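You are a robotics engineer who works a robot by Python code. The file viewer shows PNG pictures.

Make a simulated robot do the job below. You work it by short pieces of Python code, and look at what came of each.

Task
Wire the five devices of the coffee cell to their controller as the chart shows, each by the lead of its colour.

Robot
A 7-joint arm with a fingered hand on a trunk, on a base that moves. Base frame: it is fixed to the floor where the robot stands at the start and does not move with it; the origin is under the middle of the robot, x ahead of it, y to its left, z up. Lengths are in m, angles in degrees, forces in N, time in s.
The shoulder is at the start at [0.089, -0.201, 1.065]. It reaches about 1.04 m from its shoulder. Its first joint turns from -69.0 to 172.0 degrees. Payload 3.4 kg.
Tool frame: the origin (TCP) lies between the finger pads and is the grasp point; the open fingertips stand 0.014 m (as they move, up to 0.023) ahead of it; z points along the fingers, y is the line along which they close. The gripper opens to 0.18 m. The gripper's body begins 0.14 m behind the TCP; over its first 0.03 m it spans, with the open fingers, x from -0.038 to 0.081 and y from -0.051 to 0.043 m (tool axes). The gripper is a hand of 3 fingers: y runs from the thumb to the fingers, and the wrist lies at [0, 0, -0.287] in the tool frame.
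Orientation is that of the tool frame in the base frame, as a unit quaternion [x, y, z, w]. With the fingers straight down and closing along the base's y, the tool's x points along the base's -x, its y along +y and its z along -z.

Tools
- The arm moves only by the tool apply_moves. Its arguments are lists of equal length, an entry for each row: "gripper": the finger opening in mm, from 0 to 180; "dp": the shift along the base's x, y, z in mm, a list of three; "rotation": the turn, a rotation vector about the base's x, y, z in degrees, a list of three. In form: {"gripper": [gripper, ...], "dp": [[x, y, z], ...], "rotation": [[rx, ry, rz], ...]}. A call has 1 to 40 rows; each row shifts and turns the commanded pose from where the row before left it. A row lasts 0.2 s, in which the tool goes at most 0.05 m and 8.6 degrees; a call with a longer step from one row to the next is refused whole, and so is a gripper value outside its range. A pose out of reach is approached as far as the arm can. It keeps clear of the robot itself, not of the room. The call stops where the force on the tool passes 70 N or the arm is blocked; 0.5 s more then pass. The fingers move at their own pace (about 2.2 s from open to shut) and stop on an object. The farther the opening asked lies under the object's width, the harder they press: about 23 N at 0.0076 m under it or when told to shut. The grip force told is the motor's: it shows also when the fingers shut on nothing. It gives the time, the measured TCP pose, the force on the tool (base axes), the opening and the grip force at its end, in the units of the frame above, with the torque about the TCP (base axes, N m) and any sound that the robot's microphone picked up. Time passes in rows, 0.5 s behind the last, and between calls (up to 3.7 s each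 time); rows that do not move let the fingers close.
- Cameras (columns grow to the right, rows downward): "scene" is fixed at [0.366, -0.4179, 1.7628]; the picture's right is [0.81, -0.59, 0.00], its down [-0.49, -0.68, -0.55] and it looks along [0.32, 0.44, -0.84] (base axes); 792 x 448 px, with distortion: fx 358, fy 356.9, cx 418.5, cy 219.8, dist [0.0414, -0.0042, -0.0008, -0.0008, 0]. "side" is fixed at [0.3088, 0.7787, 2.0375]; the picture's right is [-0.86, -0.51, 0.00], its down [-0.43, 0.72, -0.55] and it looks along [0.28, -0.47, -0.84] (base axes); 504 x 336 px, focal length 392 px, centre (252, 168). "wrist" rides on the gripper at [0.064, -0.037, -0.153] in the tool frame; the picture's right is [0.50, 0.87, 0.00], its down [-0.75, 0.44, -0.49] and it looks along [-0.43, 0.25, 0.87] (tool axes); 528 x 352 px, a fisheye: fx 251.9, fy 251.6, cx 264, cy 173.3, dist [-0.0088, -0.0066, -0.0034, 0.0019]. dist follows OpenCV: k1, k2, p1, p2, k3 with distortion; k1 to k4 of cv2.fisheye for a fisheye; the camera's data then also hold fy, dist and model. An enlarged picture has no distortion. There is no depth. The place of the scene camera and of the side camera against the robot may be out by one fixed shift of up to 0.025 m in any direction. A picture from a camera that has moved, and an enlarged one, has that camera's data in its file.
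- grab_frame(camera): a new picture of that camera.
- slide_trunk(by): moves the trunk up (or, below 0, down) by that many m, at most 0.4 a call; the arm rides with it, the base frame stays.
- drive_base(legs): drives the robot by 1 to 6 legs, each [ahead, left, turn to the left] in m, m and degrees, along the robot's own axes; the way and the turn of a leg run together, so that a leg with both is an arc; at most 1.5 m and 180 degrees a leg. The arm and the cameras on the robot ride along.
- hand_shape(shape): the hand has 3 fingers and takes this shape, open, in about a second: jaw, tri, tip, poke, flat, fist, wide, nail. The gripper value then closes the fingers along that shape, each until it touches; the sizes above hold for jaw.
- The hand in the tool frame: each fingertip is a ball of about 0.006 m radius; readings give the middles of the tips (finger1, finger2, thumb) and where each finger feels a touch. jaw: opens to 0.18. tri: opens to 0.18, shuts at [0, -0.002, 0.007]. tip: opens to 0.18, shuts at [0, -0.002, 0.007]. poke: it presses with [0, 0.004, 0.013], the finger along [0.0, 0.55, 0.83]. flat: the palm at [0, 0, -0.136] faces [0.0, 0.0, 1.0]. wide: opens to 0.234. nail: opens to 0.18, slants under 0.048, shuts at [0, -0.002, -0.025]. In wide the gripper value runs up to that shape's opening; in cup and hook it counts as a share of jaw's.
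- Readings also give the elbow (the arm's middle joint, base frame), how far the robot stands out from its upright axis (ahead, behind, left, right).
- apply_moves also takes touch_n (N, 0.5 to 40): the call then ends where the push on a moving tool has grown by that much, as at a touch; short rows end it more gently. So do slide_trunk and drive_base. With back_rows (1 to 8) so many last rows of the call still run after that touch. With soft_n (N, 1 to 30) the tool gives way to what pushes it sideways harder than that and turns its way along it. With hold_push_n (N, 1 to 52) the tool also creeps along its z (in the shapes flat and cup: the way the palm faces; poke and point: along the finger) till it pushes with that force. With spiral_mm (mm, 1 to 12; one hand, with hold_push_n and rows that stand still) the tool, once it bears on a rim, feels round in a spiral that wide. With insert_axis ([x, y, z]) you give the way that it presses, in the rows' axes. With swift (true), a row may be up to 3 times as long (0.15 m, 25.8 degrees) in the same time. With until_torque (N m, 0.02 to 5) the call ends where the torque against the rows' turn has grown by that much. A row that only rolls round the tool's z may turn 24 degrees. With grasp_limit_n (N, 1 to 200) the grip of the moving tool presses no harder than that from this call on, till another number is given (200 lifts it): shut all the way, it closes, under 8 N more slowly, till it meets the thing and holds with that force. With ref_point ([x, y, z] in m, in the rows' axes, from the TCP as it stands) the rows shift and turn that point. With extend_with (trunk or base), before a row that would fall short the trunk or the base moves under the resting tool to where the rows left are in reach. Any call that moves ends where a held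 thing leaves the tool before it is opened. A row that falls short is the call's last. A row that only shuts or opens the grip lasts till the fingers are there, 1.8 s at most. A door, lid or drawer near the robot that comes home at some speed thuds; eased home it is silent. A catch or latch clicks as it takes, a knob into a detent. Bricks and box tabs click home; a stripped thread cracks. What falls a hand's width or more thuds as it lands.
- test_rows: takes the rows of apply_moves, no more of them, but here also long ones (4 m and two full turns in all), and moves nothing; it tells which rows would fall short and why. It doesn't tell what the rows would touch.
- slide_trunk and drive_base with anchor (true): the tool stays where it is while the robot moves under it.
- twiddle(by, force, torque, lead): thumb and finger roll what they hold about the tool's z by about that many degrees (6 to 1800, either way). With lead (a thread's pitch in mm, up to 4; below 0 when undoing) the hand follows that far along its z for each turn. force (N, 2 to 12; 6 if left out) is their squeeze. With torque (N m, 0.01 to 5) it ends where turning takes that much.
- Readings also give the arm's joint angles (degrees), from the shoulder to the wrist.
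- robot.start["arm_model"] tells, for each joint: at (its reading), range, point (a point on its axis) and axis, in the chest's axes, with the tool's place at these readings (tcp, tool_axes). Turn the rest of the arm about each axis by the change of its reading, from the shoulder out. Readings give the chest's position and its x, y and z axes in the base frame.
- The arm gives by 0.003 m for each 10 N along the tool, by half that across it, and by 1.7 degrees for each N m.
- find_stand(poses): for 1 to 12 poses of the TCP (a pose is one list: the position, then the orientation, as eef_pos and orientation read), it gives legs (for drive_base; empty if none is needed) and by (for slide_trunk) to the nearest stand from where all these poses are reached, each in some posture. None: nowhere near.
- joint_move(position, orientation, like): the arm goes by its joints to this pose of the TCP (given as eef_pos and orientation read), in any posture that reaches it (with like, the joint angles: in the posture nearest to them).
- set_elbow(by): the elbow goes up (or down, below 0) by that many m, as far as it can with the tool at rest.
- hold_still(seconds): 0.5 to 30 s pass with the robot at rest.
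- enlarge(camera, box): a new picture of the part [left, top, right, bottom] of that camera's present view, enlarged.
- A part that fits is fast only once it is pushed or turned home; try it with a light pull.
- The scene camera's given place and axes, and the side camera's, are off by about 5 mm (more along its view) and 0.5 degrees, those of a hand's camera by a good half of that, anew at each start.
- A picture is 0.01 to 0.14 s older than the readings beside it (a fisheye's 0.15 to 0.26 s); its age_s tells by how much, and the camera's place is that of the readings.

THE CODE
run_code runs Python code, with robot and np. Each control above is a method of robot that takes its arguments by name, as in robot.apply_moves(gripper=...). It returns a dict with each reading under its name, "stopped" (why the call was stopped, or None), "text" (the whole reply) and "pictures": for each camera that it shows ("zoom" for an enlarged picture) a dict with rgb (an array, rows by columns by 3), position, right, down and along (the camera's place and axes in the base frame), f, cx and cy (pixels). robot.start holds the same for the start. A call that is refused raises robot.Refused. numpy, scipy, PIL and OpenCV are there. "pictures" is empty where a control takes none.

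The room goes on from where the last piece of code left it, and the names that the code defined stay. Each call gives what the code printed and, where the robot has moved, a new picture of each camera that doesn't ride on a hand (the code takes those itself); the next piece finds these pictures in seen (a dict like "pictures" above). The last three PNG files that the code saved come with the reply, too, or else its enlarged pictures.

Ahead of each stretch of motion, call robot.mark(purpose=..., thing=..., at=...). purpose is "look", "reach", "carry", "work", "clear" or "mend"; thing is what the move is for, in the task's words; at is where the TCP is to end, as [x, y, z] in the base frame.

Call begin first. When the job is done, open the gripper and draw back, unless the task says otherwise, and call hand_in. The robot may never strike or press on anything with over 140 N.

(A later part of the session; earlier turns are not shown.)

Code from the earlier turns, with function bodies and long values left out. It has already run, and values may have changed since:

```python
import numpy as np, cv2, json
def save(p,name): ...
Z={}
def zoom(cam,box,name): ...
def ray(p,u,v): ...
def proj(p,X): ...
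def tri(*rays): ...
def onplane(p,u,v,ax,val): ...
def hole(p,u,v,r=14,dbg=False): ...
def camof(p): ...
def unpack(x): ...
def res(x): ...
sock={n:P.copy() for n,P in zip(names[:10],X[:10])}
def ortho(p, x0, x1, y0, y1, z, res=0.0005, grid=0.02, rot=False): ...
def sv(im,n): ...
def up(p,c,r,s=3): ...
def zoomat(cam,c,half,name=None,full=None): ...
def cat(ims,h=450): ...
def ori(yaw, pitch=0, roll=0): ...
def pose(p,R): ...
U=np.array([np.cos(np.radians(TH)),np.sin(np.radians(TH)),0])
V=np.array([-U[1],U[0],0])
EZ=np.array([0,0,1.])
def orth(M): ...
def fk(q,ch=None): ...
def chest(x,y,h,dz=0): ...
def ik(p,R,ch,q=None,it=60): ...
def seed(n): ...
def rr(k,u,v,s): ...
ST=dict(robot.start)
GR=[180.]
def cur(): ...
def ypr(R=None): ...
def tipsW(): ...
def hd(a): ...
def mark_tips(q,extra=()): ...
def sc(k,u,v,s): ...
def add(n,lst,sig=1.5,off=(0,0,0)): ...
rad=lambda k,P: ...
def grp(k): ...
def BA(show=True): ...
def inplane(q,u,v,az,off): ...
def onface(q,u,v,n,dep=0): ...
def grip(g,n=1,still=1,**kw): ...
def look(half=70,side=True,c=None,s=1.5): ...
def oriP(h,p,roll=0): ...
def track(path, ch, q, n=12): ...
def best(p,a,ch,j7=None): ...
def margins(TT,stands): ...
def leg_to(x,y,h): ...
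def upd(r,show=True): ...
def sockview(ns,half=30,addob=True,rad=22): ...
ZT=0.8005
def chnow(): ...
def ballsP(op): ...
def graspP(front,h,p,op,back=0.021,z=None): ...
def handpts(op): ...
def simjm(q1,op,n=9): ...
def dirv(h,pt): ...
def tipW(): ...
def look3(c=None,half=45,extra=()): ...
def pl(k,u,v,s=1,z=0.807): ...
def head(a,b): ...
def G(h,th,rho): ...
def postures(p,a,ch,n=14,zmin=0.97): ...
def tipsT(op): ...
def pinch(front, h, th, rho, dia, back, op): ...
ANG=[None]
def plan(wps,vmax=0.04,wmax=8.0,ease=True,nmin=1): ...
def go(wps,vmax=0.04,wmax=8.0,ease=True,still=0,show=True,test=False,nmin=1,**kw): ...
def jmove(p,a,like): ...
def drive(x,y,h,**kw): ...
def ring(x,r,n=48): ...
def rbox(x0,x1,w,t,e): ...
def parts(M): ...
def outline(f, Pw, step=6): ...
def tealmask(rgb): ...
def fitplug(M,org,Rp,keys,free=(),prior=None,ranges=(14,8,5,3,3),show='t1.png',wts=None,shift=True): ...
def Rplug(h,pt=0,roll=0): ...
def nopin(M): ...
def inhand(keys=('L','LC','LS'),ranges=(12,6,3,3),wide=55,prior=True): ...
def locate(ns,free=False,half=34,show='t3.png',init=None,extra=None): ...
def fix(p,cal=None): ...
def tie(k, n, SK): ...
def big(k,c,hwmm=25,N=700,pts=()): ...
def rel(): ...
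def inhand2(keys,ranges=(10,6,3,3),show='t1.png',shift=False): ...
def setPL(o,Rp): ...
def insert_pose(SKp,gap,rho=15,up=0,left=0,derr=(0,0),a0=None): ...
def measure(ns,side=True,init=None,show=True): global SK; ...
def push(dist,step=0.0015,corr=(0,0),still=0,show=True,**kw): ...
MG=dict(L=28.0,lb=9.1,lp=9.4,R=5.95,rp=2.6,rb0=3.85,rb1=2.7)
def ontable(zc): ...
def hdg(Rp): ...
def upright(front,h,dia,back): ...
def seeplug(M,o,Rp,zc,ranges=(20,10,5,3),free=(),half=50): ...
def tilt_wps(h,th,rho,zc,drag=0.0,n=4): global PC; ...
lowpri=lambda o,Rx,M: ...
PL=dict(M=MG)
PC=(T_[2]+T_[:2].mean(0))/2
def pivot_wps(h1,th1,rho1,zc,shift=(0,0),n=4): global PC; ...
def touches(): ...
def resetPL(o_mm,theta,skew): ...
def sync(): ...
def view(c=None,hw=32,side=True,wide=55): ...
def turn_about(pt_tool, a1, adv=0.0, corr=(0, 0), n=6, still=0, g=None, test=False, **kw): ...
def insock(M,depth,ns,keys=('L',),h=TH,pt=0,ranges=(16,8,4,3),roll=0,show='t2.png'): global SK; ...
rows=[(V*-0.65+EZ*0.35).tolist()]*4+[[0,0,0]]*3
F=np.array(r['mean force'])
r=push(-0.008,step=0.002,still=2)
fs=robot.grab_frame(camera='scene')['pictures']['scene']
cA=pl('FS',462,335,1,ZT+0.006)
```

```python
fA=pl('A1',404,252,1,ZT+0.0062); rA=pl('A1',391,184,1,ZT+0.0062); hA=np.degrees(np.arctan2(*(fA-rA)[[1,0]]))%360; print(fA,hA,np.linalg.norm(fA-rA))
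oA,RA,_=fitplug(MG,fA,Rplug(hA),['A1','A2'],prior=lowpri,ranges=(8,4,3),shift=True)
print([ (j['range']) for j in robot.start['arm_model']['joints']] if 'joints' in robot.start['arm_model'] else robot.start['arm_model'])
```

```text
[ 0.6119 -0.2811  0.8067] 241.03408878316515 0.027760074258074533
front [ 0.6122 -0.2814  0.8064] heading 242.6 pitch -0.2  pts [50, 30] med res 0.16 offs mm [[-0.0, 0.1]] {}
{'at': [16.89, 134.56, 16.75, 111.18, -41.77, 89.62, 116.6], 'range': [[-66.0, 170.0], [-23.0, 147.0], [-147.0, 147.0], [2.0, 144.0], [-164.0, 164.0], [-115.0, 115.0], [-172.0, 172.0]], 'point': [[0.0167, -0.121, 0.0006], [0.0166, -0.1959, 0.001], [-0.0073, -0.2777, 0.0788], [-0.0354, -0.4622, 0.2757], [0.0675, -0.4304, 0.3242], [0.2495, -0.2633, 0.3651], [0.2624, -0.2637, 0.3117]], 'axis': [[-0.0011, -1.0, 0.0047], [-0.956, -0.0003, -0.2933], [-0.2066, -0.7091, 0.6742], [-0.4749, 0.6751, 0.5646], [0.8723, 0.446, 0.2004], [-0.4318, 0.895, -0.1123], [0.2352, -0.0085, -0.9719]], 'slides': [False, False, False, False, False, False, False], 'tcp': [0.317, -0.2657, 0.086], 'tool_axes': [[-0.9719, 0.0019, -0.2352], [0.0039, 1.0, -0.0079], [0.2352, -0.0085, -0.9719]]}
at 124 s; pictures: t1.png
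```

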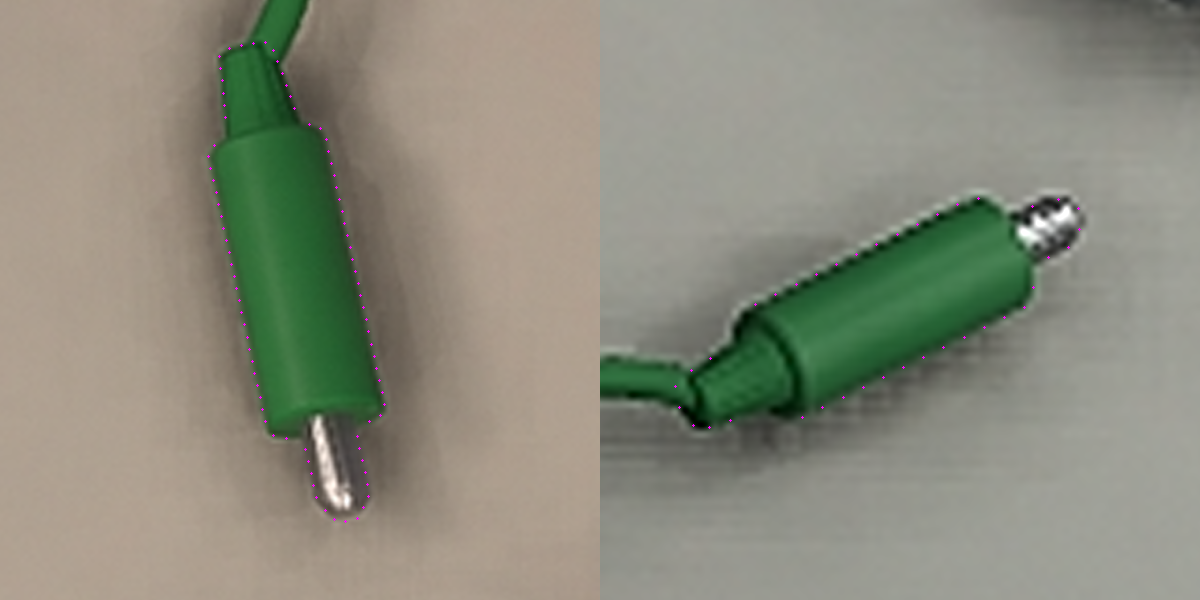

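```python
def testpath(wps,verbose=True,step=25):
    p,R=cur(); a=np.array(ANG[0],float); rows=dict(gripper=[],dp=[],rotation=[]); idx=[]
    for k,(p1,a1) in enumerate(wps):
        p1=np.array(p1,float); a1=np.array(a1,float); n=max(1,int(np.ceil(np.abs(a1-a).max()/step)))
        for i in range(1,n+1):
            R1=ori(*(a+(a1-a)*i/n)); rows['dp'].append(((p1-p)/n*1000).tolist()); rows['rotation'].append((R1*R.inv()).as_rotvec(degrees=True).tolist()); rows['gripper'].append(GR[0]); R=R1; idx.append(k)
        p,a=p1,a1
    t=robot.test_rows(**rows)['text']
    if verbose: print(idx); print(t)
    return 'every row' in t
hA=242.6; gA=upright(oA,hA,0.012,0.017)
p,R=cur()
lampT=sock['LAMP']+np.array([-0.021,0,0.006])
W=[(p+np.array([-0.04,0,0.04]),G(368,30,-25)),((0.72,-0.15,0.92),G(310,5,0)),(gA+[0,0,0.04],G(hA,0,0)),(gA,G(hA,0,0)),(gA,G(hA,32,-5)),((0.70,-0.27,0.86),G(290,28,-10)),(lampT-0.04*U,G(367,27,-25)),(lampT,G(367,30,-25))]
testpath(W)
print(track([(p,ANG[0])]+W,chnow(),np.array(ST['joint_angles'] if 'joint_angles' in ST else ST['joint angles'])))
```

```text
[0, 1, 1, 1, 2, 2, 2, 3, 4, 4, 5, 5, 6, 6, 6, 6, 7]
every row is in reach
fingertips at the last pose, as now bent (base frame): [[0.891, -0.133, 0.845], [0.886, -0.135, 0.841], [0.89, -0.118, 0.836]]
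Traceback (most recent call last):
  File "code105", line 16, in <module>
    print(track([(p,ANG[0])]+W,chnow(),np.array(ST['joint_angles'] if 'joint_angles' in ST else ST['joint angles'])))
          ~~~~~^^^^^^^^^^^^^^^^^^^^^^^^^^^^^^^^^^^^^^^^^^^^^^^^^^^^^^^^^^^^^^^^^^^^^^^^^^^^^^^^^^^^^^^^^^^^^^^^^^^^^
  File "code26", line 9, in track
    q,err,mg,el=ik(np.array(p0)*(1-t)+np.array(p1)*t,ori(*(np.array(a0)*(1-t)+np.array(a1)*t)),ch,q,14)
                ~~^^^^^^^^^^^^^^^^^^^^^^^^^^^^^^^^^^^^^^^^^^^^^^^^^^^^^^^^^^^^^^^^^^^^^^^^^^^^^^^^^^^^^
  File "code13", line 25, in ik
    pp,Rt,J,pts=fk(q,ch); e=np.r_[p-pp,0.3*Rot.from_matrix(Rm@Rt.T).as_rotvec()]; J=J.copy(); J[3:]*=0.3
                ~~^^^^^^
  File "code13", line 13, in fk
    Ri=Rot.from_rotvec(AX[i]*np.radians(q[i]-q0[i])).as_matrix()
                                             ~~^^^
KeyError: 0
at 124 s; pictures: scene, side
```

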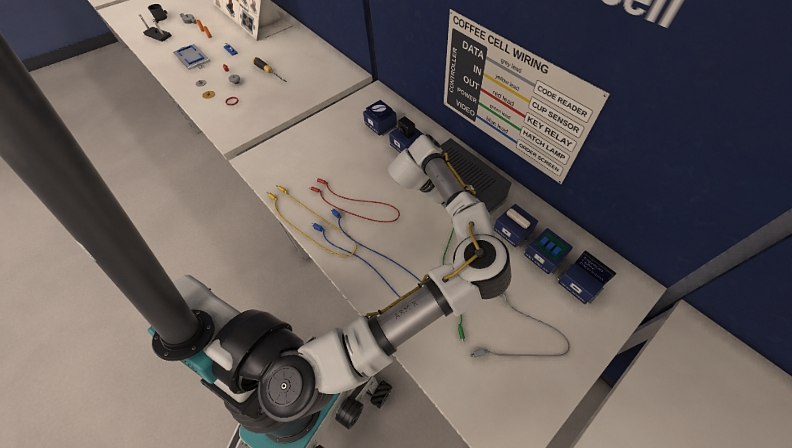

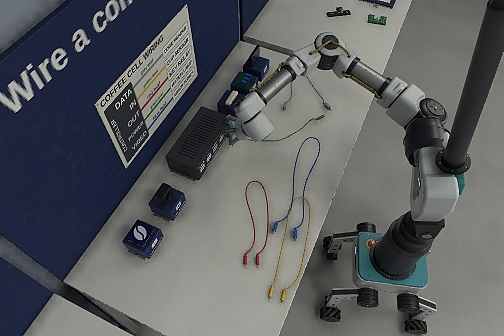

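```python
q0=np.array(robot.start['arm_model']['at'],float)
def JQ(): return np.array(ST['joint angles'] if 'joint angles' in ST else ST['joint_angles'])
print(fk(JQ(),chnow())[0],cur()[0])
for x in track([(p,ANG[0])]+W,chnow(),JQ()): print(x)
```

```text
[0.8759 0.0038 0.8505] [0.8805 0.0014 0.8486]
(array([ -49.,  147.,   61.,   93., -103.,   88.,  -25.]), 0, np.float64(0.016), array([ 0.62, -0.26,  1.22]))
(array([-21., 123.,  36., 103., -69.,  84.,  13.]), 0, np.float64(0.004), array([ 0.52, -0.44,  1.24]))
(array([ 30., 111., -19., 121., -73.,  79.,  73.]), 23, np.float64(0.0), array([ 0.4 , -0.54,  1.2 ]))
(array([ 23., 114., -21., 122., -74.,  69.,  73.]), 22, np.float64(0.0), array([ 0.41, -0.53,  1.22]))
(array([-25., 132.,  14., 107., -65.,  86.,  77.]), 15, np.float64(0.0), array([ 0.55, -0.39,  1.26]))
(array([-20., 131.,  20., 107., -79.,  87.,  34.]), 15, np.float64(0.0), array([ 0.53, -0.4 ,  1.27]))
(array([ -37.,  138.,   40.,  101., -101.,   74.,  -27.]), 9, np.float64(0.0), array([ 0.59, -0.33,  1.24]))
(array([ -40.,  138.,   42.,   96., -104.,   73.,  -29.]), 9, np.float64(0.0), array([ 0.59, -0.32,  1.23]))
at 124 s; pictures: none, as the robot has not moved
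```

```python
r=push(-0.0025,step=0.00125,corr=(1.5,0),still=2)
p,R=cur(); zt=R.apply([0,0,1])
robot.mark(purpose="clear",thing="green plug in POWER",at=(p-0.02*U-0.03*zt).tolist())
dp=[[0,0,0],-U*3,-U*4,-U*4,-U*3-zt*3,-U*3-zt*8,-U*3-zt*16]
r=robot.apply_moves(gripper=[6.5,6.5,10,15,20,24,26],dp=[list(map(float,x)) for x in dp],rotation=[[0,0,0]]*7,grasp_limit_n=1.5); upd(r); GR[0]=26
o,Rp=insock(MG,0.009,['POWER','OUT'],h=7,pt=2,keys=('L',))
view(hw=50,wide=80)
```

```text
stopped: None | ypr [-172.4  -33.2   27.9]
clock: 124.6
eef_pos: [0.8797, -0.0003, 0.8486]
ft_force: [4.8, 3.1, 1.1]
mean force: [5.21, 2.56, 0.01]
moment: [0.03, -0.05, 0.0]
opening: 0.0148
grasp_force: 20.2
fingertips: [[0.0017, 0.0053, 0.0043], [-0.0045, 0.005, 0.0048], [0.0001, -0.0125, 0.0061]]
touch: [-, -, [-0.0003, -0.0099, 0.0065]]
joint angles: [-62.4, 146.5, 73.6, 89.7, -118.5, 93.8, -28.0]
elbow: [0.6354, -0.2487, 1.1513]
robot x, y, heading: [0.1073, -0.0529, 22.8]
F(in,left,up) [5.5 2.  0. ]
tip rel (in,left,up) [ 7.23 -2.83  2.5 ]
stopped: None | ypr [-172.4  -33.    28. ]
clock: 126.6
eef_pos: [0.84, 0.0051, 0.8675]
ft_force: [0.5, 0.1, 1.4]
moment: [0.02, 0.04, 0.0]
opening: 0.0251
grasp_force: 0.0
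fingertips: [[0.0161, 0.0105, 0.007], [-0.0154, 0.0089, 0.0069], [-0.0002, -0.019, 0.0068]]
joint angles: [-60.8, 146.8, 74.7, 95.0, -116.4, 98.1, -24.4]
elbow: [0.6337, -0.2471, 1.1598]
robot x, y, heading: [0.1072, -0.0529, 22.8]
locate POWER shift (in,left,up) mm [0.78 1.17 0.47] turn deg [-0.1   0.36 -0.11] size 30.11 21.91 med res 0.20 [48, 56]
front [0.8958 0.0055 0.8409] heading 10.5 pitch 3.1  pts [95] med res 0.31 offs mm [] {}
gap front face to plate 0.4 mm
at 127 s; pictures: scene, side, t2.png, t1.png
```

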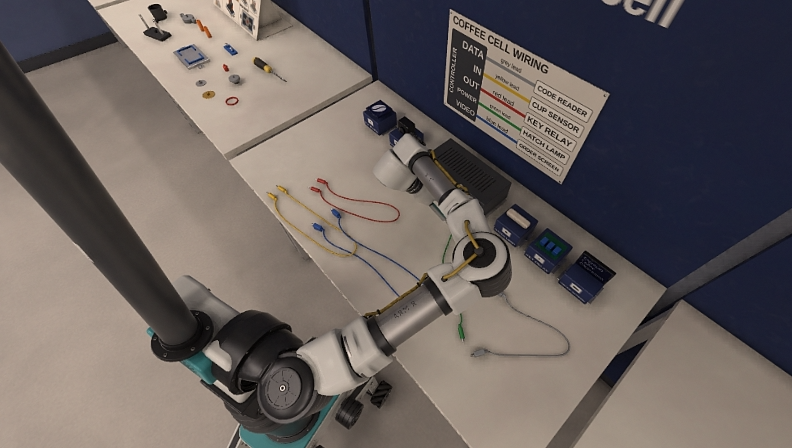

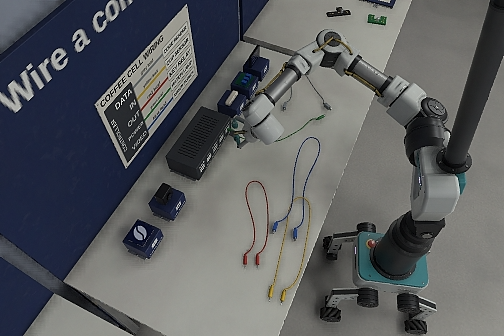

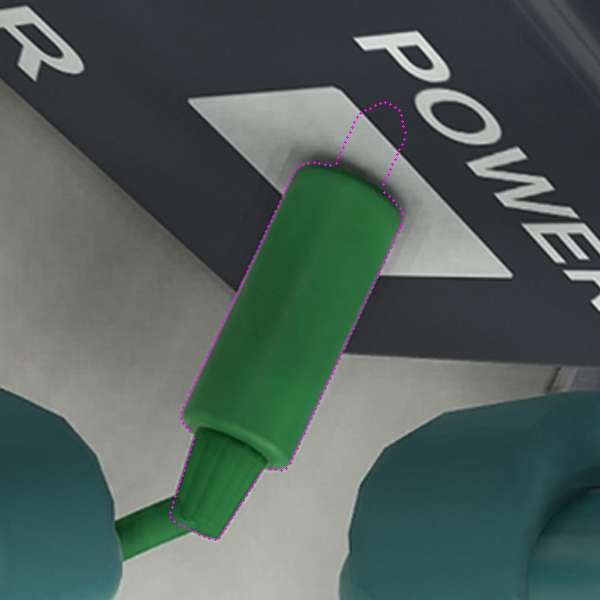

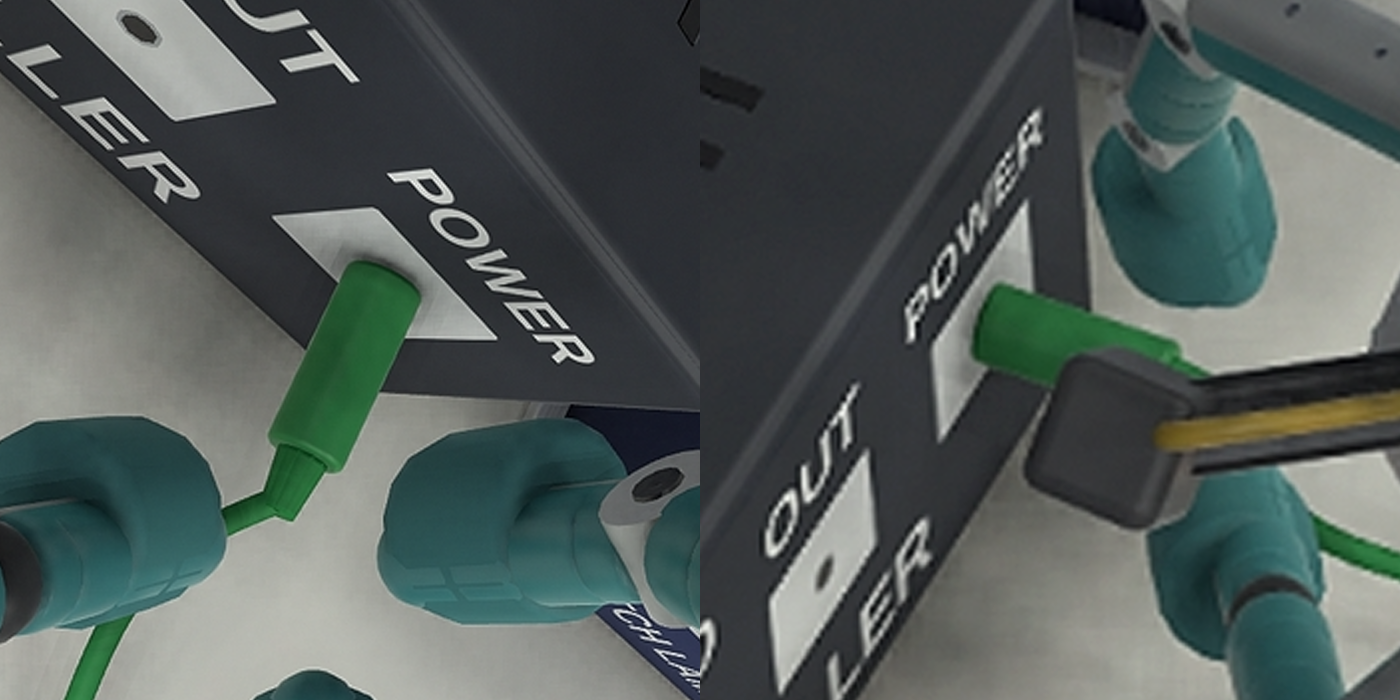

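```python
p,R=cur()
robot.mark(purpose="reach",thing="green lead's second plug",at=gA.tolist())
w=[(p+np.array([-0.03,-0.01,0.03]),G(362,26,-20),24),((0.68,-0.20,0.90),G(280,4,-2),24),(gA+[0.003,0.006,0.04],G(hA+3,0,0),24),(gA+[0,0,0.018],G(hA,0,0),24)]
if go(w,test=True):
    r=go(w,still=3,grasp_limit_n=7)
    sync()
    PL['M']=MG
    oA,RA,_=seeplug(MG,oA,RA,ZT+0.00595); setPL(oA,RA)
```

```text
20 every row is in reach
stopped: None | ypr [62.4 -0.1  0.2]
clock: 131.3
eef_pos: [0.6161, -0.264, 0.8332]
ft_force: [0.3, -0.5, -0.2]
mean force: [-0.18, -0.07, -0.2]
moment: [-0.01, 0.03, 0.03]
opening: 0.0236
grasp_force: 0.0
fingertips: [[0.0155, 0.0083, 0.0069], [-0.0154, 0.0089, 0.0069], [0.0002, -0.0182, 0.0069]]
joint angles: [-29.2, 85.8, 54.7, 122.4, -86.3, 101.9, 79.9]
elbow: [0.4278, -0.5523, 1.0503]
robot x, y, heading: [0.1072, -0.0529, 22.8]
sync: moved [ 0.2  1.  -1.2] deg 0.18
front [ 0.6142 -0.282   0.8064] heading 242.4 pitch 0.0  pts [119] med res 0.33 offs mm [] {}
tool: front [17.6935 -6.9276 25.6107] theta 0.2 skew 0.2 | tips behind front [ 2.2 33.1 17.6] tips above axis [18.7 18.6 18.7]
at 131 s; pictures: scene, side, t1.png
```

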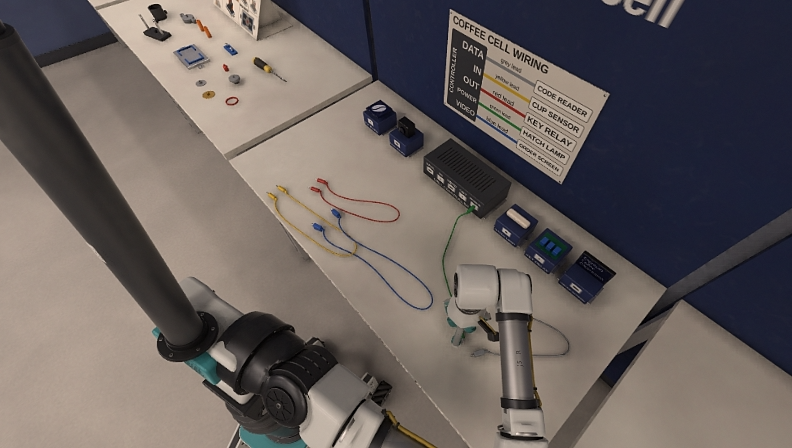

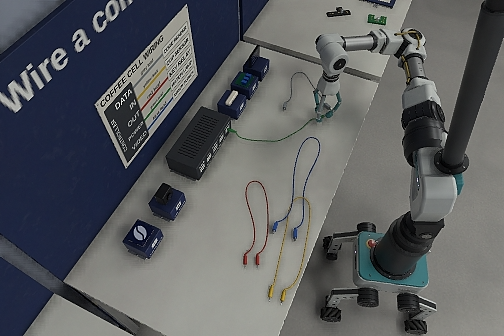

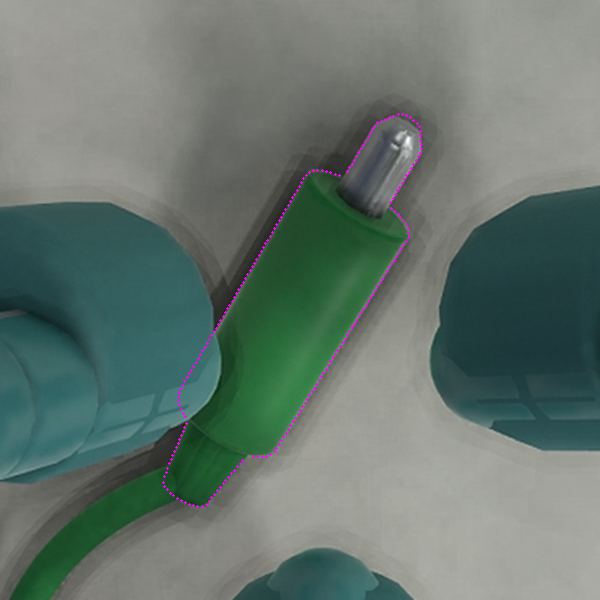

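```python
def pick_level(o,h,back,yc=-0.0043,g0=24,g1=10,lim=7,sink=1.2):
    global r,PC
    c=np.array(o,float)-back*hd(h)+hd(h+90)*yc; c[2]=ZT+0.0074+0.0072
    r=go([(c+[0,0,0.006],G(h,0,0),g0),(c-[0,0,0.004],G(h,0,0),g0)],vmax=0.005,touch_n=2.5,ease=False,show=False)
    print('down at',cur()[0],r.get('stopped'))
    r=robot.apply_moves(gripper=list(np.linspace(g0,g1,4)[1:])+[g1]*4,dp=[[0,0,0]]*2+[[0,0,-sink/2]]*2+[[0,0,0]]*3,rotation=[[0,0,0]]*7,grasp_limit_n=lim); GR[0]=g1; upd(r)
    T_=np.array(ST['fingertips']); PC=(T_[2]+T_[:2].mean(0))/2
pick_level(oA,242.4,0.0165)
sync()
oA,RA,_=seeplug(MG,oA,RA,ZT+0.00595); setPL(oA,RA)
```

```text
stopped: stopped in row 5: the force on the tool changed by as much as was asked; the commanded pose now lies on the row's line, as far along as the tool got | ypr [62.1 -0.1 -0.4]
clock: 133.2
eef_pos: [0.6187, -0.2654, 0.815]
ft_force: [-0.4, 0.8, 0.9]
moment: [0.0, -0.03, -0.01]
opening: 0.0245
grasp_force: 0.1
fingertips: [[0.0155, 0.0083, 0.0069], [-0.0154, 0.0089, 0.0069], [0.0002, -0.0182, 0.0069]]
touch: [-, [-0.0153, 0.0089, 0.014], [0.0001, -0.0201, 0.0135]]
joint angles: [-29.5, 84.9, 51.3, 122.4, -89.1, 99.4, 79.5]
elbow: [0.4234, -0.558, 1.0494]
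robot x, y, heading: [0.1072, -0.0529, 22.8]
down at [ 0.6187 -0.2654  0.815 ] stopped in row 5: the force on the tool changed by as much as was asked; the commanded pose now lies on the row's line, as far along as the tool got
stopped: None | ypr [62.1 -0.1 -0.4]
clock: 135.1
eef_pos: [0.6182, -0.2656, 0.8146]
ft_force: [-0.6, -0.5, 2.8]
mean force: [0.37, -0.11, 2.58]
moment: [0.0, -0.04, -0.01]
opening: 0.0167
grasp_force: 7.3
fingertips: [[0.0059, 0.0063, 0.0039], [-0.0068, 0.0062, 0.0052], [0.0005, -0.0135, 0.0068]]
touch: [[0.005, 0.0022, 0.006], [-0.0047, 0.0022, 0.0063], [0.0002, -0.0083, 0.0073]]
joint angles: [-29.5, 84.8, 51.2, 122.5, -89.2, 99.4, 79.5]
elbow: [0.4225, -0.5596, 1.0475]
robot x, y, heading: [0.1073, -0.0529, 22.8]
sync: moved [-1.   0.2 -1.2] deg 0.26
front [ 0.614  -0.2819  0.8064] heading 242.3 pitch 0.0  pts [64] med res 0.30 offs mm [] {}
tool: front [16.0653 -4.7614  7.0801] theta 0.2 skew -0.1 | tips behind front [10.2 22.9 15.5] tips above axis [3.1 1.8 0.2]
at 135 s; pictures: scene, side, t1.png
```

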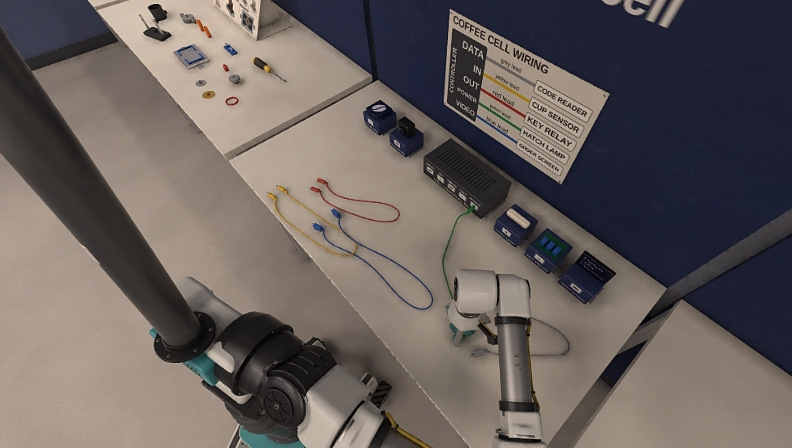

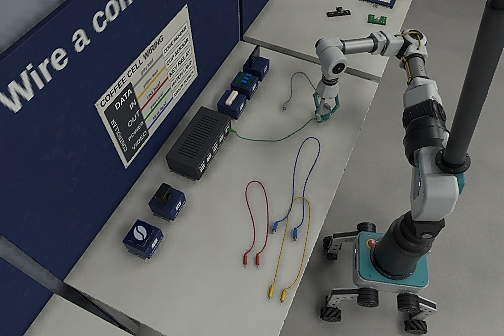

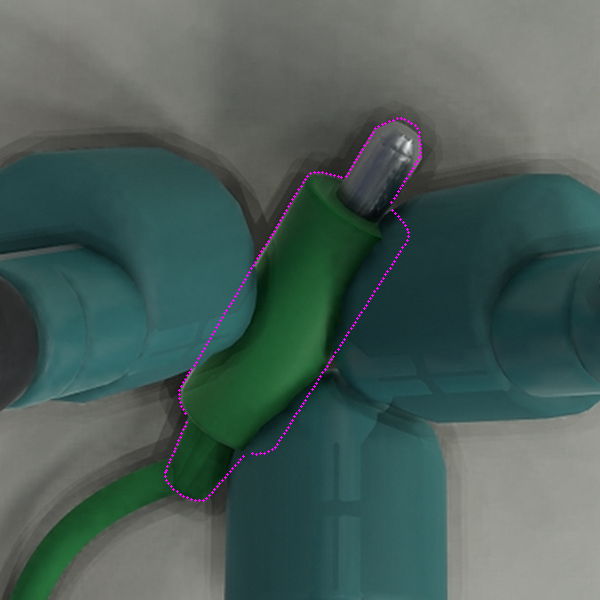

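```python
def pivot(h1,th1,rho1,rise,n=7,shift=(0,0),still=0,test=False,show=True,**kw):
    global r
    a0=np.array(ANG[0],float); a1=np.array(G(h1,th1,rho1),float); rows=dict(gripper=[],dp=[],rotation=[]); T=np.linspace(0,1,n+1); T=0.5*T+0.5*(1-np.cos(np.pi*T))/2
    for t0,t1 in zip(T[:-1],T[1:]):
        Ra,Rb=ori(*(a0+(a1-a0)*t0)),ori(*(a0+(a1-a0)*t1))
        rows['dp'].append(((Ra.apply(PC)-Rb.apply(PC)+np.r_[shift,rise]*(t1-t0))*1000).tolist()); rows['rotation'].append(np.degrees((Rb*Ra.inv()).as_rotvec()).tolist()); rows['gripper'].append(GR[0])
    for i in range(still): rows['dp'].append([0,0,0]); rows['rotation'].append([0,0,0]); rows['gripper'].append(GR[0])
    if test: t=robot.test_rows(**rows)['text']; print(t.split('\n')[0]); return 'every row' in t
    r=robot.apply_moves(**rows,**kw); upd(r,show); ANG[0]=a1
robot.mark(purpose="carry",thing="green lead's second plug to HATCH LAMP",at=(sock['LAMP']-0.04*U+0.007*EZ).tolist())
if pivot(242.4,33,-5,0.0012,test=True):
    pivot(242.4,33,-5,0.0012,still=2)
    sync()
    resetPL([15.0,-4,14.3],26,0); inhand(keys=('L','LS'),ranges=(16,8,4,3))
```

```text
every row is in reach
stopped: None | ypr [ 62.7 -32.7   4.8]
clock: 137.1
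eef_pos: [0.62, -0.2629, 0.8149]
ft_force: [1.4, 0.3, 2.4]
mean force: [1.22, 0.02, 2.97]
moment: [0.03, 0.0, -0.01]
opening: 0.0166
grasp_force: 7.0
fingertips: [[0.005, 0.0059, 0.0052], [-0.0048, 0.0071, 0.0049], [0.0009, -0.0125, 0.0059]]
touch: [[0.0045, 0.0035, 0.009], [-0.0043, 0.0041, 0.0046], [-0.0006, -0.0086, 0.0068]]
joint angles: [-39.0, 119.1, 39.7, 106.3, -75.6, 103.2, 84.1]
elbow: [0.5568, -0.4376, 1.1695]
robot x, y, heading: [0.1073, -0.0529, 22.8]
sync: moved [-1.2  0.5 -1.3] deg 0.14
tool: front [15.  -4.  14.3] theta 26.0 skew -0.0 | tips behind front [13.  21.9 16.4] tips above axis [ 3.8 -0.2  1.4]
front [ 0.6127 -0.2813  0.8052] heading 241.3 pitch -1.8  pts [62, 8] med res 0.54 offs mm [[0.0, -0.1]] {}
tool: front [12.0809 -3.9805 17.3677] theta 34.7 skew 1.3 | tips behind front [12.5 20.7 15.9] tips above axis [6.  0.6 3.1]
at 137 s; pictures: scene, side, t1.png
```

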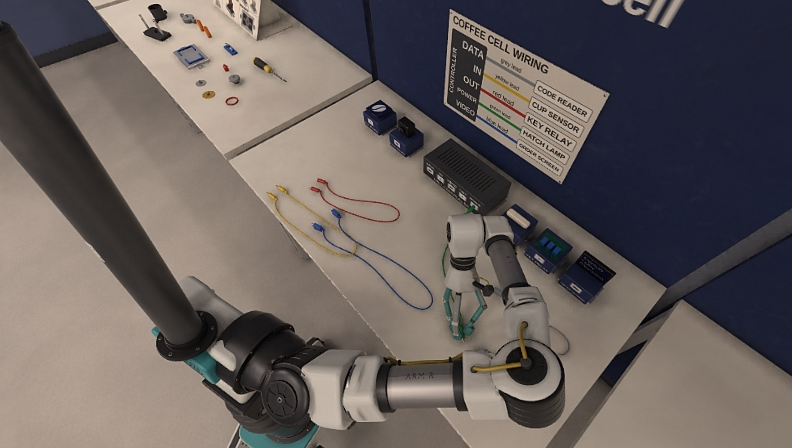

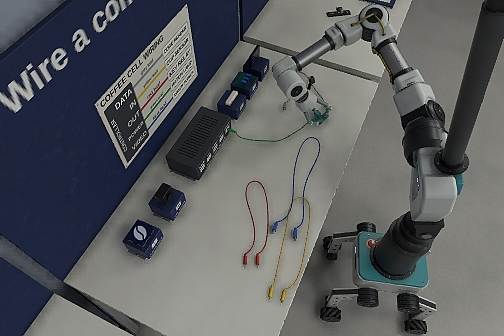

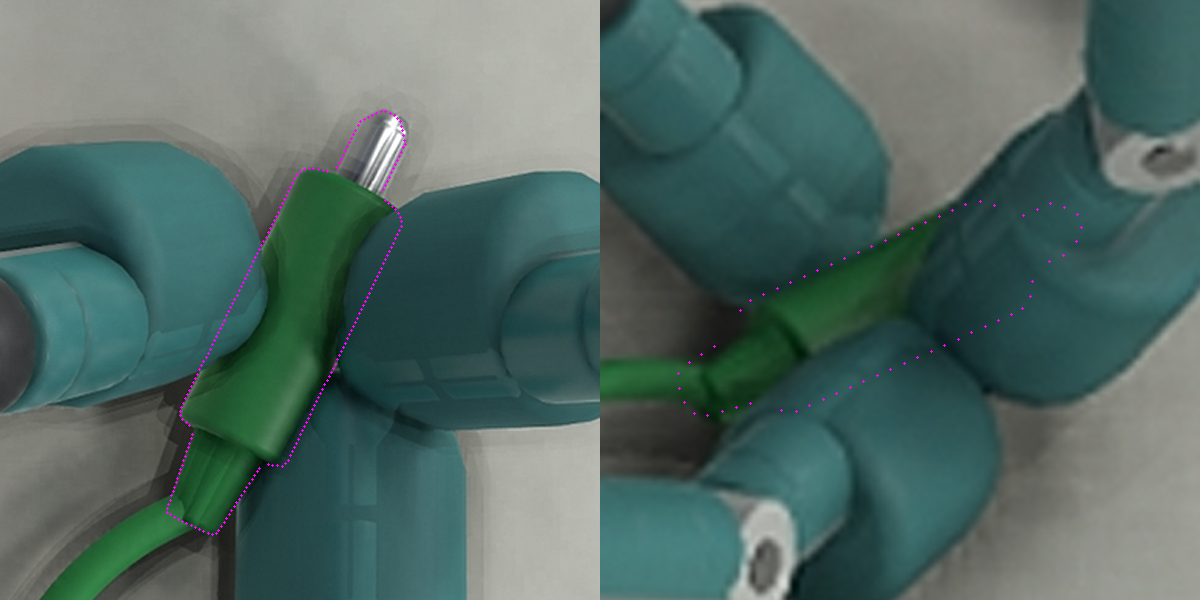

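```python
resetPL([13.3,-4,15.8],29,1)
SK=sock['LAMP']+0.002*U
pt,a=insert_pose(SK,0.012,rho=-18,a0=367); pm,_=insert_pose(SK,0.040,rho=-18,up=0.004,a0=367); print(pt,a)
p,R=cur()
w=[(p+np.array([0.003,0.003,0.018]),G(246,31,-6),None),((0.66,-0.235,0.858),G(285,30,-10),None),((0.76,-0.17,0.86),G(345,29,-15),None),(pm,a,None),(pt,a,None)]
if go(w,vmax=0.03,wmax=7,test=True):
    r=go(w,vmax=0.03,wmax=7,still=3,grasp_limit_n=13)
    sync(); inhand(keys=('L',),ranges=(16,8,4,3))
    measure(['LAMP'])
```

```text
tool: front [13.3 -4.  15.8] theta 29.0 skew 1.0 | tips behind front [12.2 20.9 15.8] tips above axis [5.2 0.8 2.6]
[ 0.8717 -0.1308  0.8488] [187.374 -28.675  18.   ]
21 every row is in reach
stopped: None | ypr [-172.8  -28.6   17.7]
clock: 142.0
eef_pos: [0.8735, -0.1322, 0.8478]
ft_force: [-0.4, -0.4, 0.4]
mean force: [-0.14, 0.21, -0.1]
moment: [0.01, 0.01, 0.01]
opening: 0.0149
grasp_force: 8.6
fingertips: [[0.0049, 0.0048, 0.005], [-0.0045, 0.0059, 0.0049], [-0.0005, -0.013, 0.0071]]
touch: [[0.0032, 0.0026, 0.009], [-0.0037, 0.0028, 0.0047], [-0.0014, -0.0099, 0.0079]]
joint angles: [-38.1, 131.2, 44.4, 99.8, -102.6, 71.7, -30.3]
elbow: [0.579, -0.371, 1.2216]
robot x, y, heading: [0.1073, -0.0529, 22.8]
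sync: moved [ 1.5  0.1 -1.7] deg 0.23
front [ 0.8937 -0.1276  0.8371] heading 7.2 pitch 3.4  pts [65] med res 0.34 offs mm [] {}
tool: front [12.9309 -4.7391 16.2043] theta 25.6 skew 1.0 | tips behind front [11.9 20.4 16.2] tips above axis [6.6 2.7 2.4]
locate LAMP shift (in,left,up) mm [ 1.93  0.3  -1.13] turn deg [0.04 0.09 0.09] size 30.1 21.9 med res 0.08 [56]
LS2 tied [ 0.25 -0.25] 62
front [ 0.8937 -0.1277  0.8371] heading 6.8 pitch 2.5  pts [65, 15] med res 0.36 offs mm [[0.0, -0.0]] {}
tool: front [12.9097 -4.7256 16.2165] theta 26.6 skew 1.2 | tips behind front [12.  20.4 16.2] tips above axis [6.4 2.3 2.1]
tip rel (in,left,up) [-8.96 -1.38 -1.78]
at 142 s; pictures: scene, side, t1.png
```

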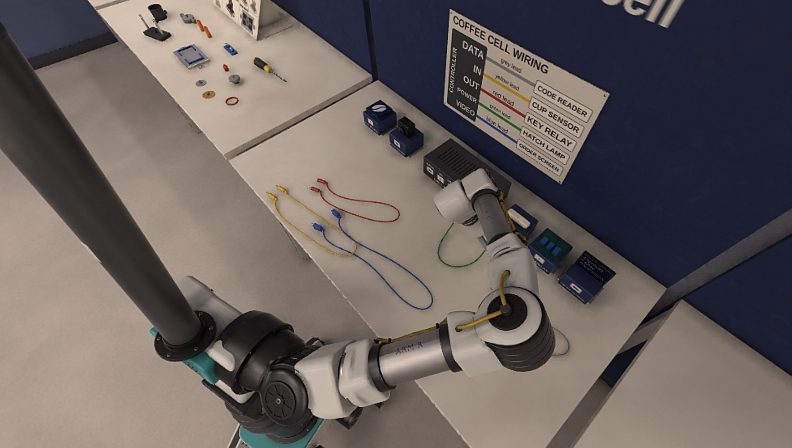

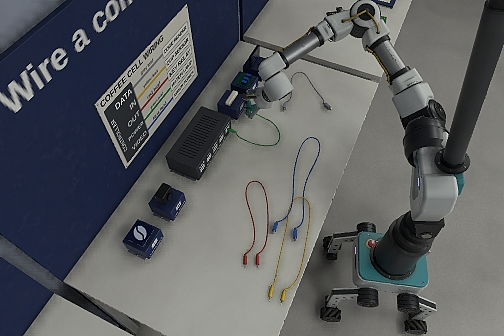

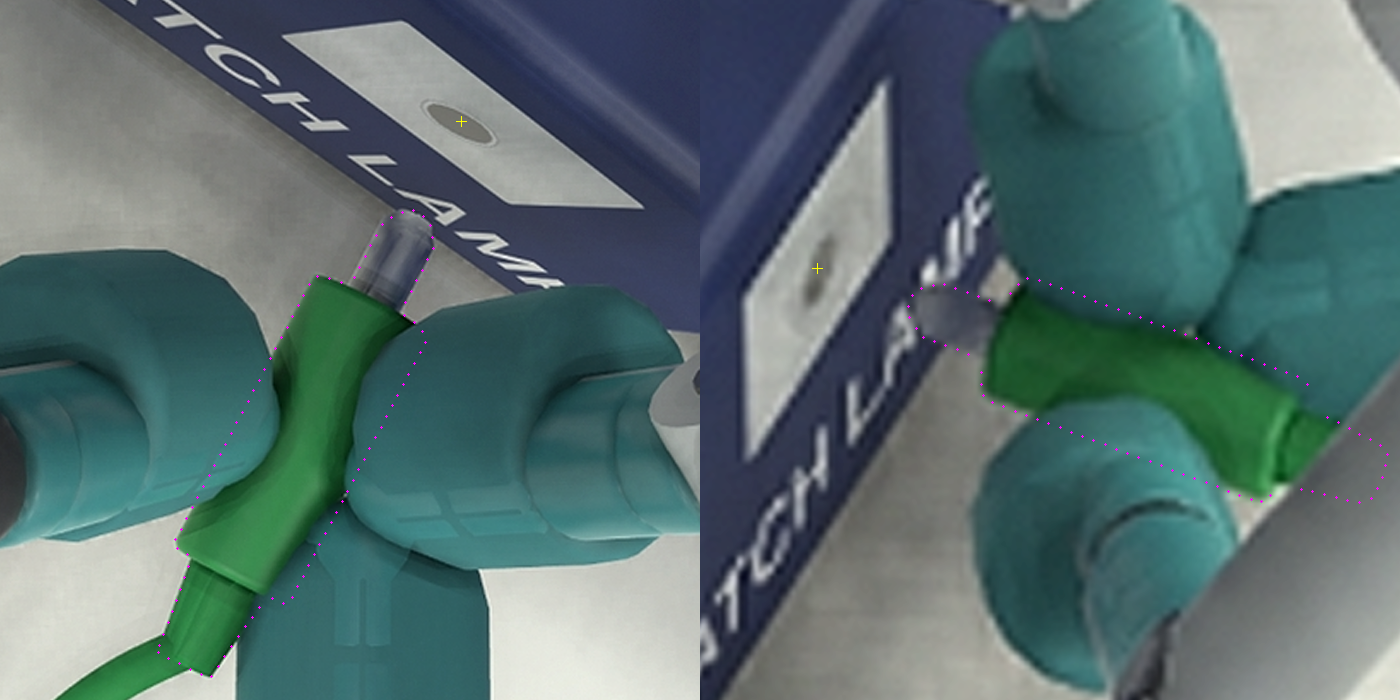

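```python
robot.mark(purpose="work",thing="green plug into HATCH LAMP",at=(cur()[0]+0.0184*U).tolist())
r=push(0.0075,step=0.0025,corr=(1.3,1.8),still=3)
sync(); measure(['LAMP'])
```

```text
stopped: None | ypr [-172.8  -28.6   17.7]
clock: 143.3
eef_pos: [0.8783, -0.13, 0.8497]
ft_force: [0.2, 0.1, 0.3]
mean force: [0.01, 0.0, -0.18]
moment: [-0.03, -0.03, 0.01]
opening: 0.015
grasp_force: 9.2
fingertips: [[0.0049, 0.0048, 0.005], [-0.0045, 0.0059, 0.0049], [-0.0005, -0.013, 0.0071]]
touch: [[0.0035, 0.0026, 0.0089], [-0.0038, 0.003, 0.0052], [-0.0007, -0.0105, 0.0085]]
joint angles: [-38.4, 131.7, 44.6, 98.4, -102.1, 71.4, -31.1]
elbow: [0.5792, -0.3653, 1.224]
robot x, y, heading: [0.1073, -0.0529, 22.8]
F(in,left,up) [ 0.  -0.  -0.2]
tip rel (in,left,up) [-5.43  0.34  1.67]
sync: moved [ 2.3 -1.4 -0.5] deg 0.14
locate LAMP shift (in,left,up) mm [ 1.26 -0.67 -0.04] turn deg [-0.04  0.21  0.03] size 30.1 21.9 med res 0.09 [54]
LS2 tied [ 0.25 -0.25] 45
front [ 0.8993 -0.1267  0.8405] heading 7.6 pitch 3.9  pts [64, 15] med res 0.37 offs mm [[0.0, -0.0]] {}
tool: front [13.1111 -4.8137 15.8837] theta 24.9 skew 0.8 | tips behind front [11.9 20.4 16.2] tips above axis [6.4 2.5 2.2]
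tip rel (in,left,up) [-2.61  0.    0.73]
at 143 s; pictures: scene, side, t1.png
```

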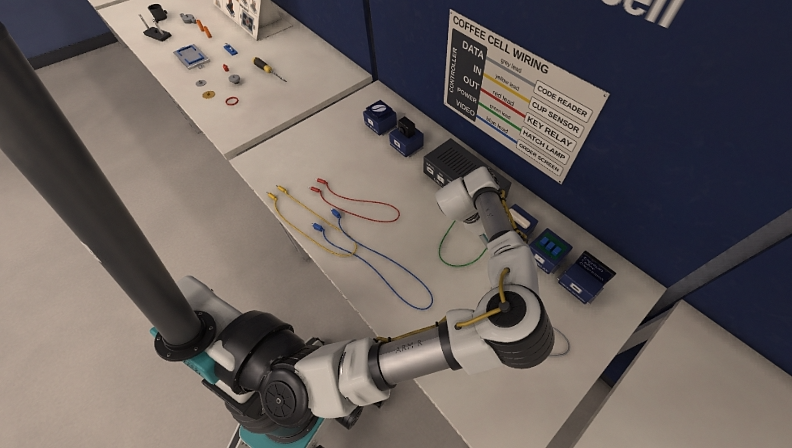

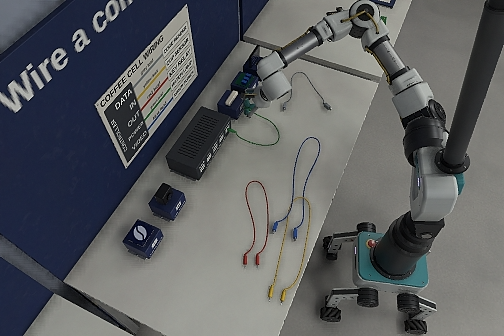

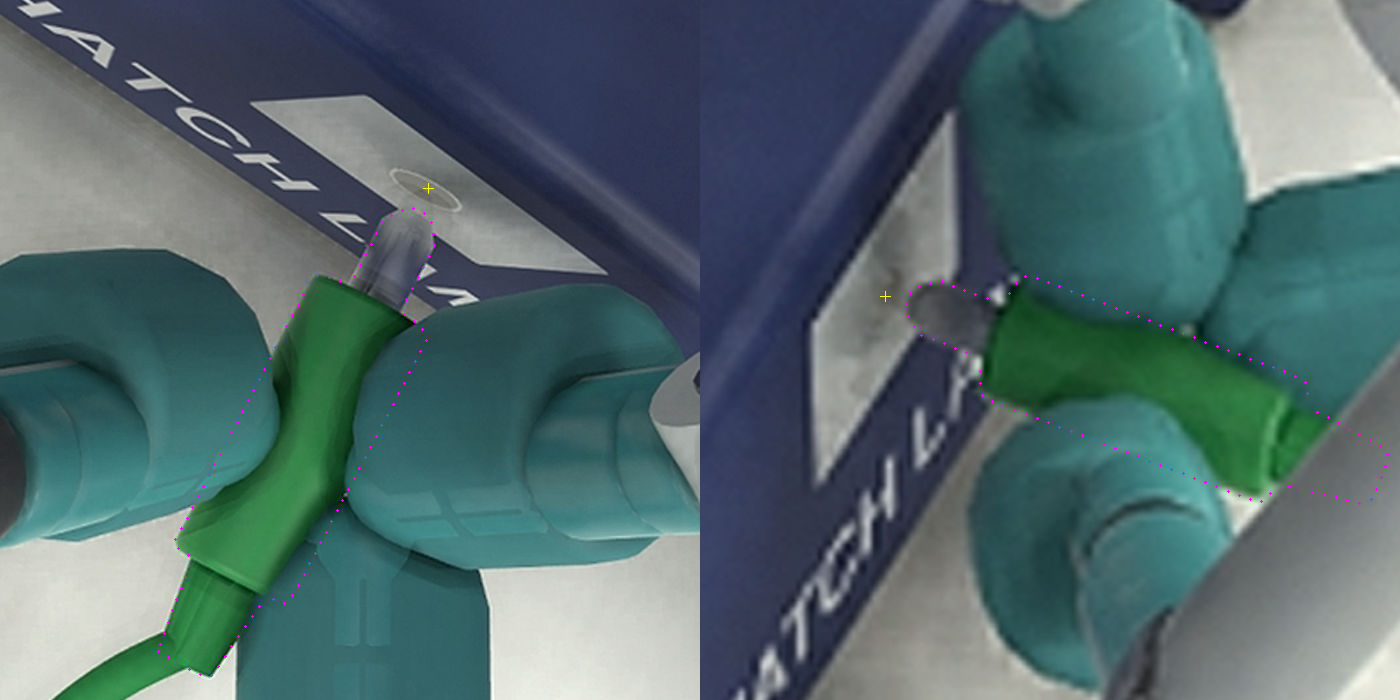

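```python
r=push(0.008,step=0.0016,corr=(0,-0.4),still=1,touch_n=4)
sync(); o,Rp=insock(MG,0.004,['LAMP'],h=7,pt=4,show='t1.png'); setPL(o,Rp)
```

```text
stopped: stopped in row 6: the held thing left the tool; the commanded pose is now the measured one | ypr [-172.8  -28.6   17.7]
clock: 144.9
eef_pos: [0.8855, -0.1288, 0.8496]
ft_force: [1.0, 0.4, 0.2]
moment: [0.01, -0.04, -0.02]
opening: 0.0076
grasp_force: 10.3
fingertips: [[0.0051, 0.0012, 0.0056], [-0.0037, 0.003, 0.0056], [-0.0001, -0.0061, 0.0049]]
joint angles: [-38.7, 132.1, 44.5, 97.3, -101.8, 71.0, -31.7]
elbow: [0.5798, -0.3659, 1.2247]
robot x, y, heading: [0.1073, -0.0529, 22.8]
F(in,left,up) [1.  0.3 0.2]
tip rel (in,left,up) [2.52 2.04 1.07]
sync: moved [ 0.9 -2.6  0.6] deg 0.25
locate LAMP shift (in,left,up) mm [ 0.38 -1.57  0.7 ] turn deg [-0.02  0.03  0.01] size 30.1 21.9 med res 0.05 [33]
front [ 0.904  -0.1263  0.8415] heading 1.3 pitch -3.9  pts [27] med res 0.45 offs mm [] {}
gap front face to plate 6.4 mm
tool: front [12.2657 -5.2999 15.1566] theta 34.4 skew 4.4 | tips behind front [10.8 17.9 16. ] tips above axis [ 3.8 -1.1  1.5]
at 145 s; pictures: scene, side, t1.png
```

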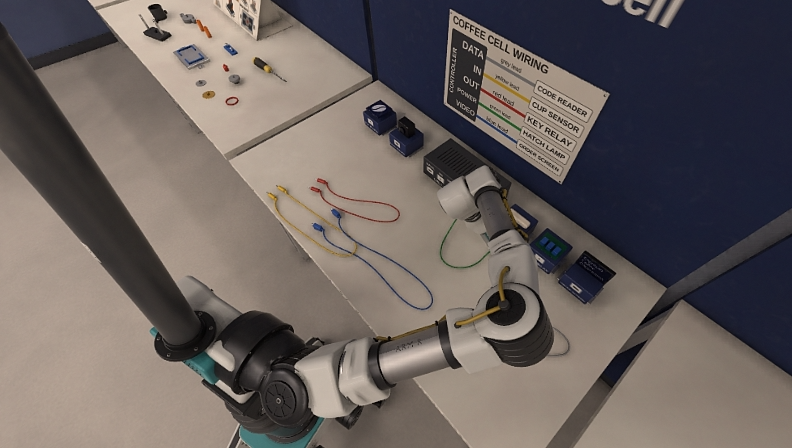

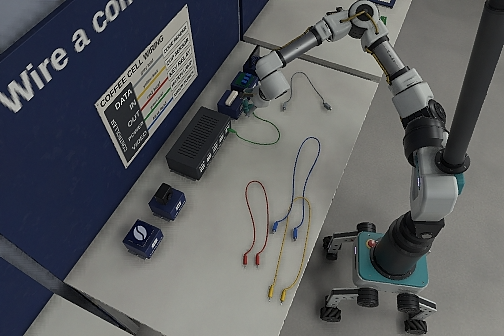

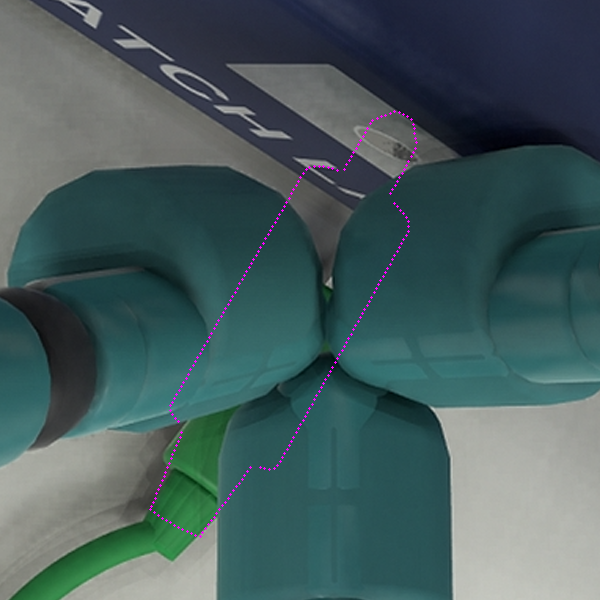

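```python
full=robot.grab_frame(camera='wrist')['pictures']['wrist']
sv(cv2.resize(full['rgb'],None,fx=2,fy=2,interpolation=cv2.INTER_CUBIC),'t1.png')
c=np.array([0.875,-0.125,0.81])
Z['LS']=zoomat('side',c,25); sv(cv2.resize(Z['LS']['rgb'],None,fx=2,fy=2,interpolation=cv2.INTER_CUBIC),'t2.png')
Z['L']=zoomat('wrist',c,70); sv(cv2.resize(Z['L']['rgb'],None,fx=1.5,fy=1.5,interpolation=cv2.INTER_CUBIC),'t3.png')
```

```text
at 145 s; pictures: t1.png, t2.png, t3.png
```

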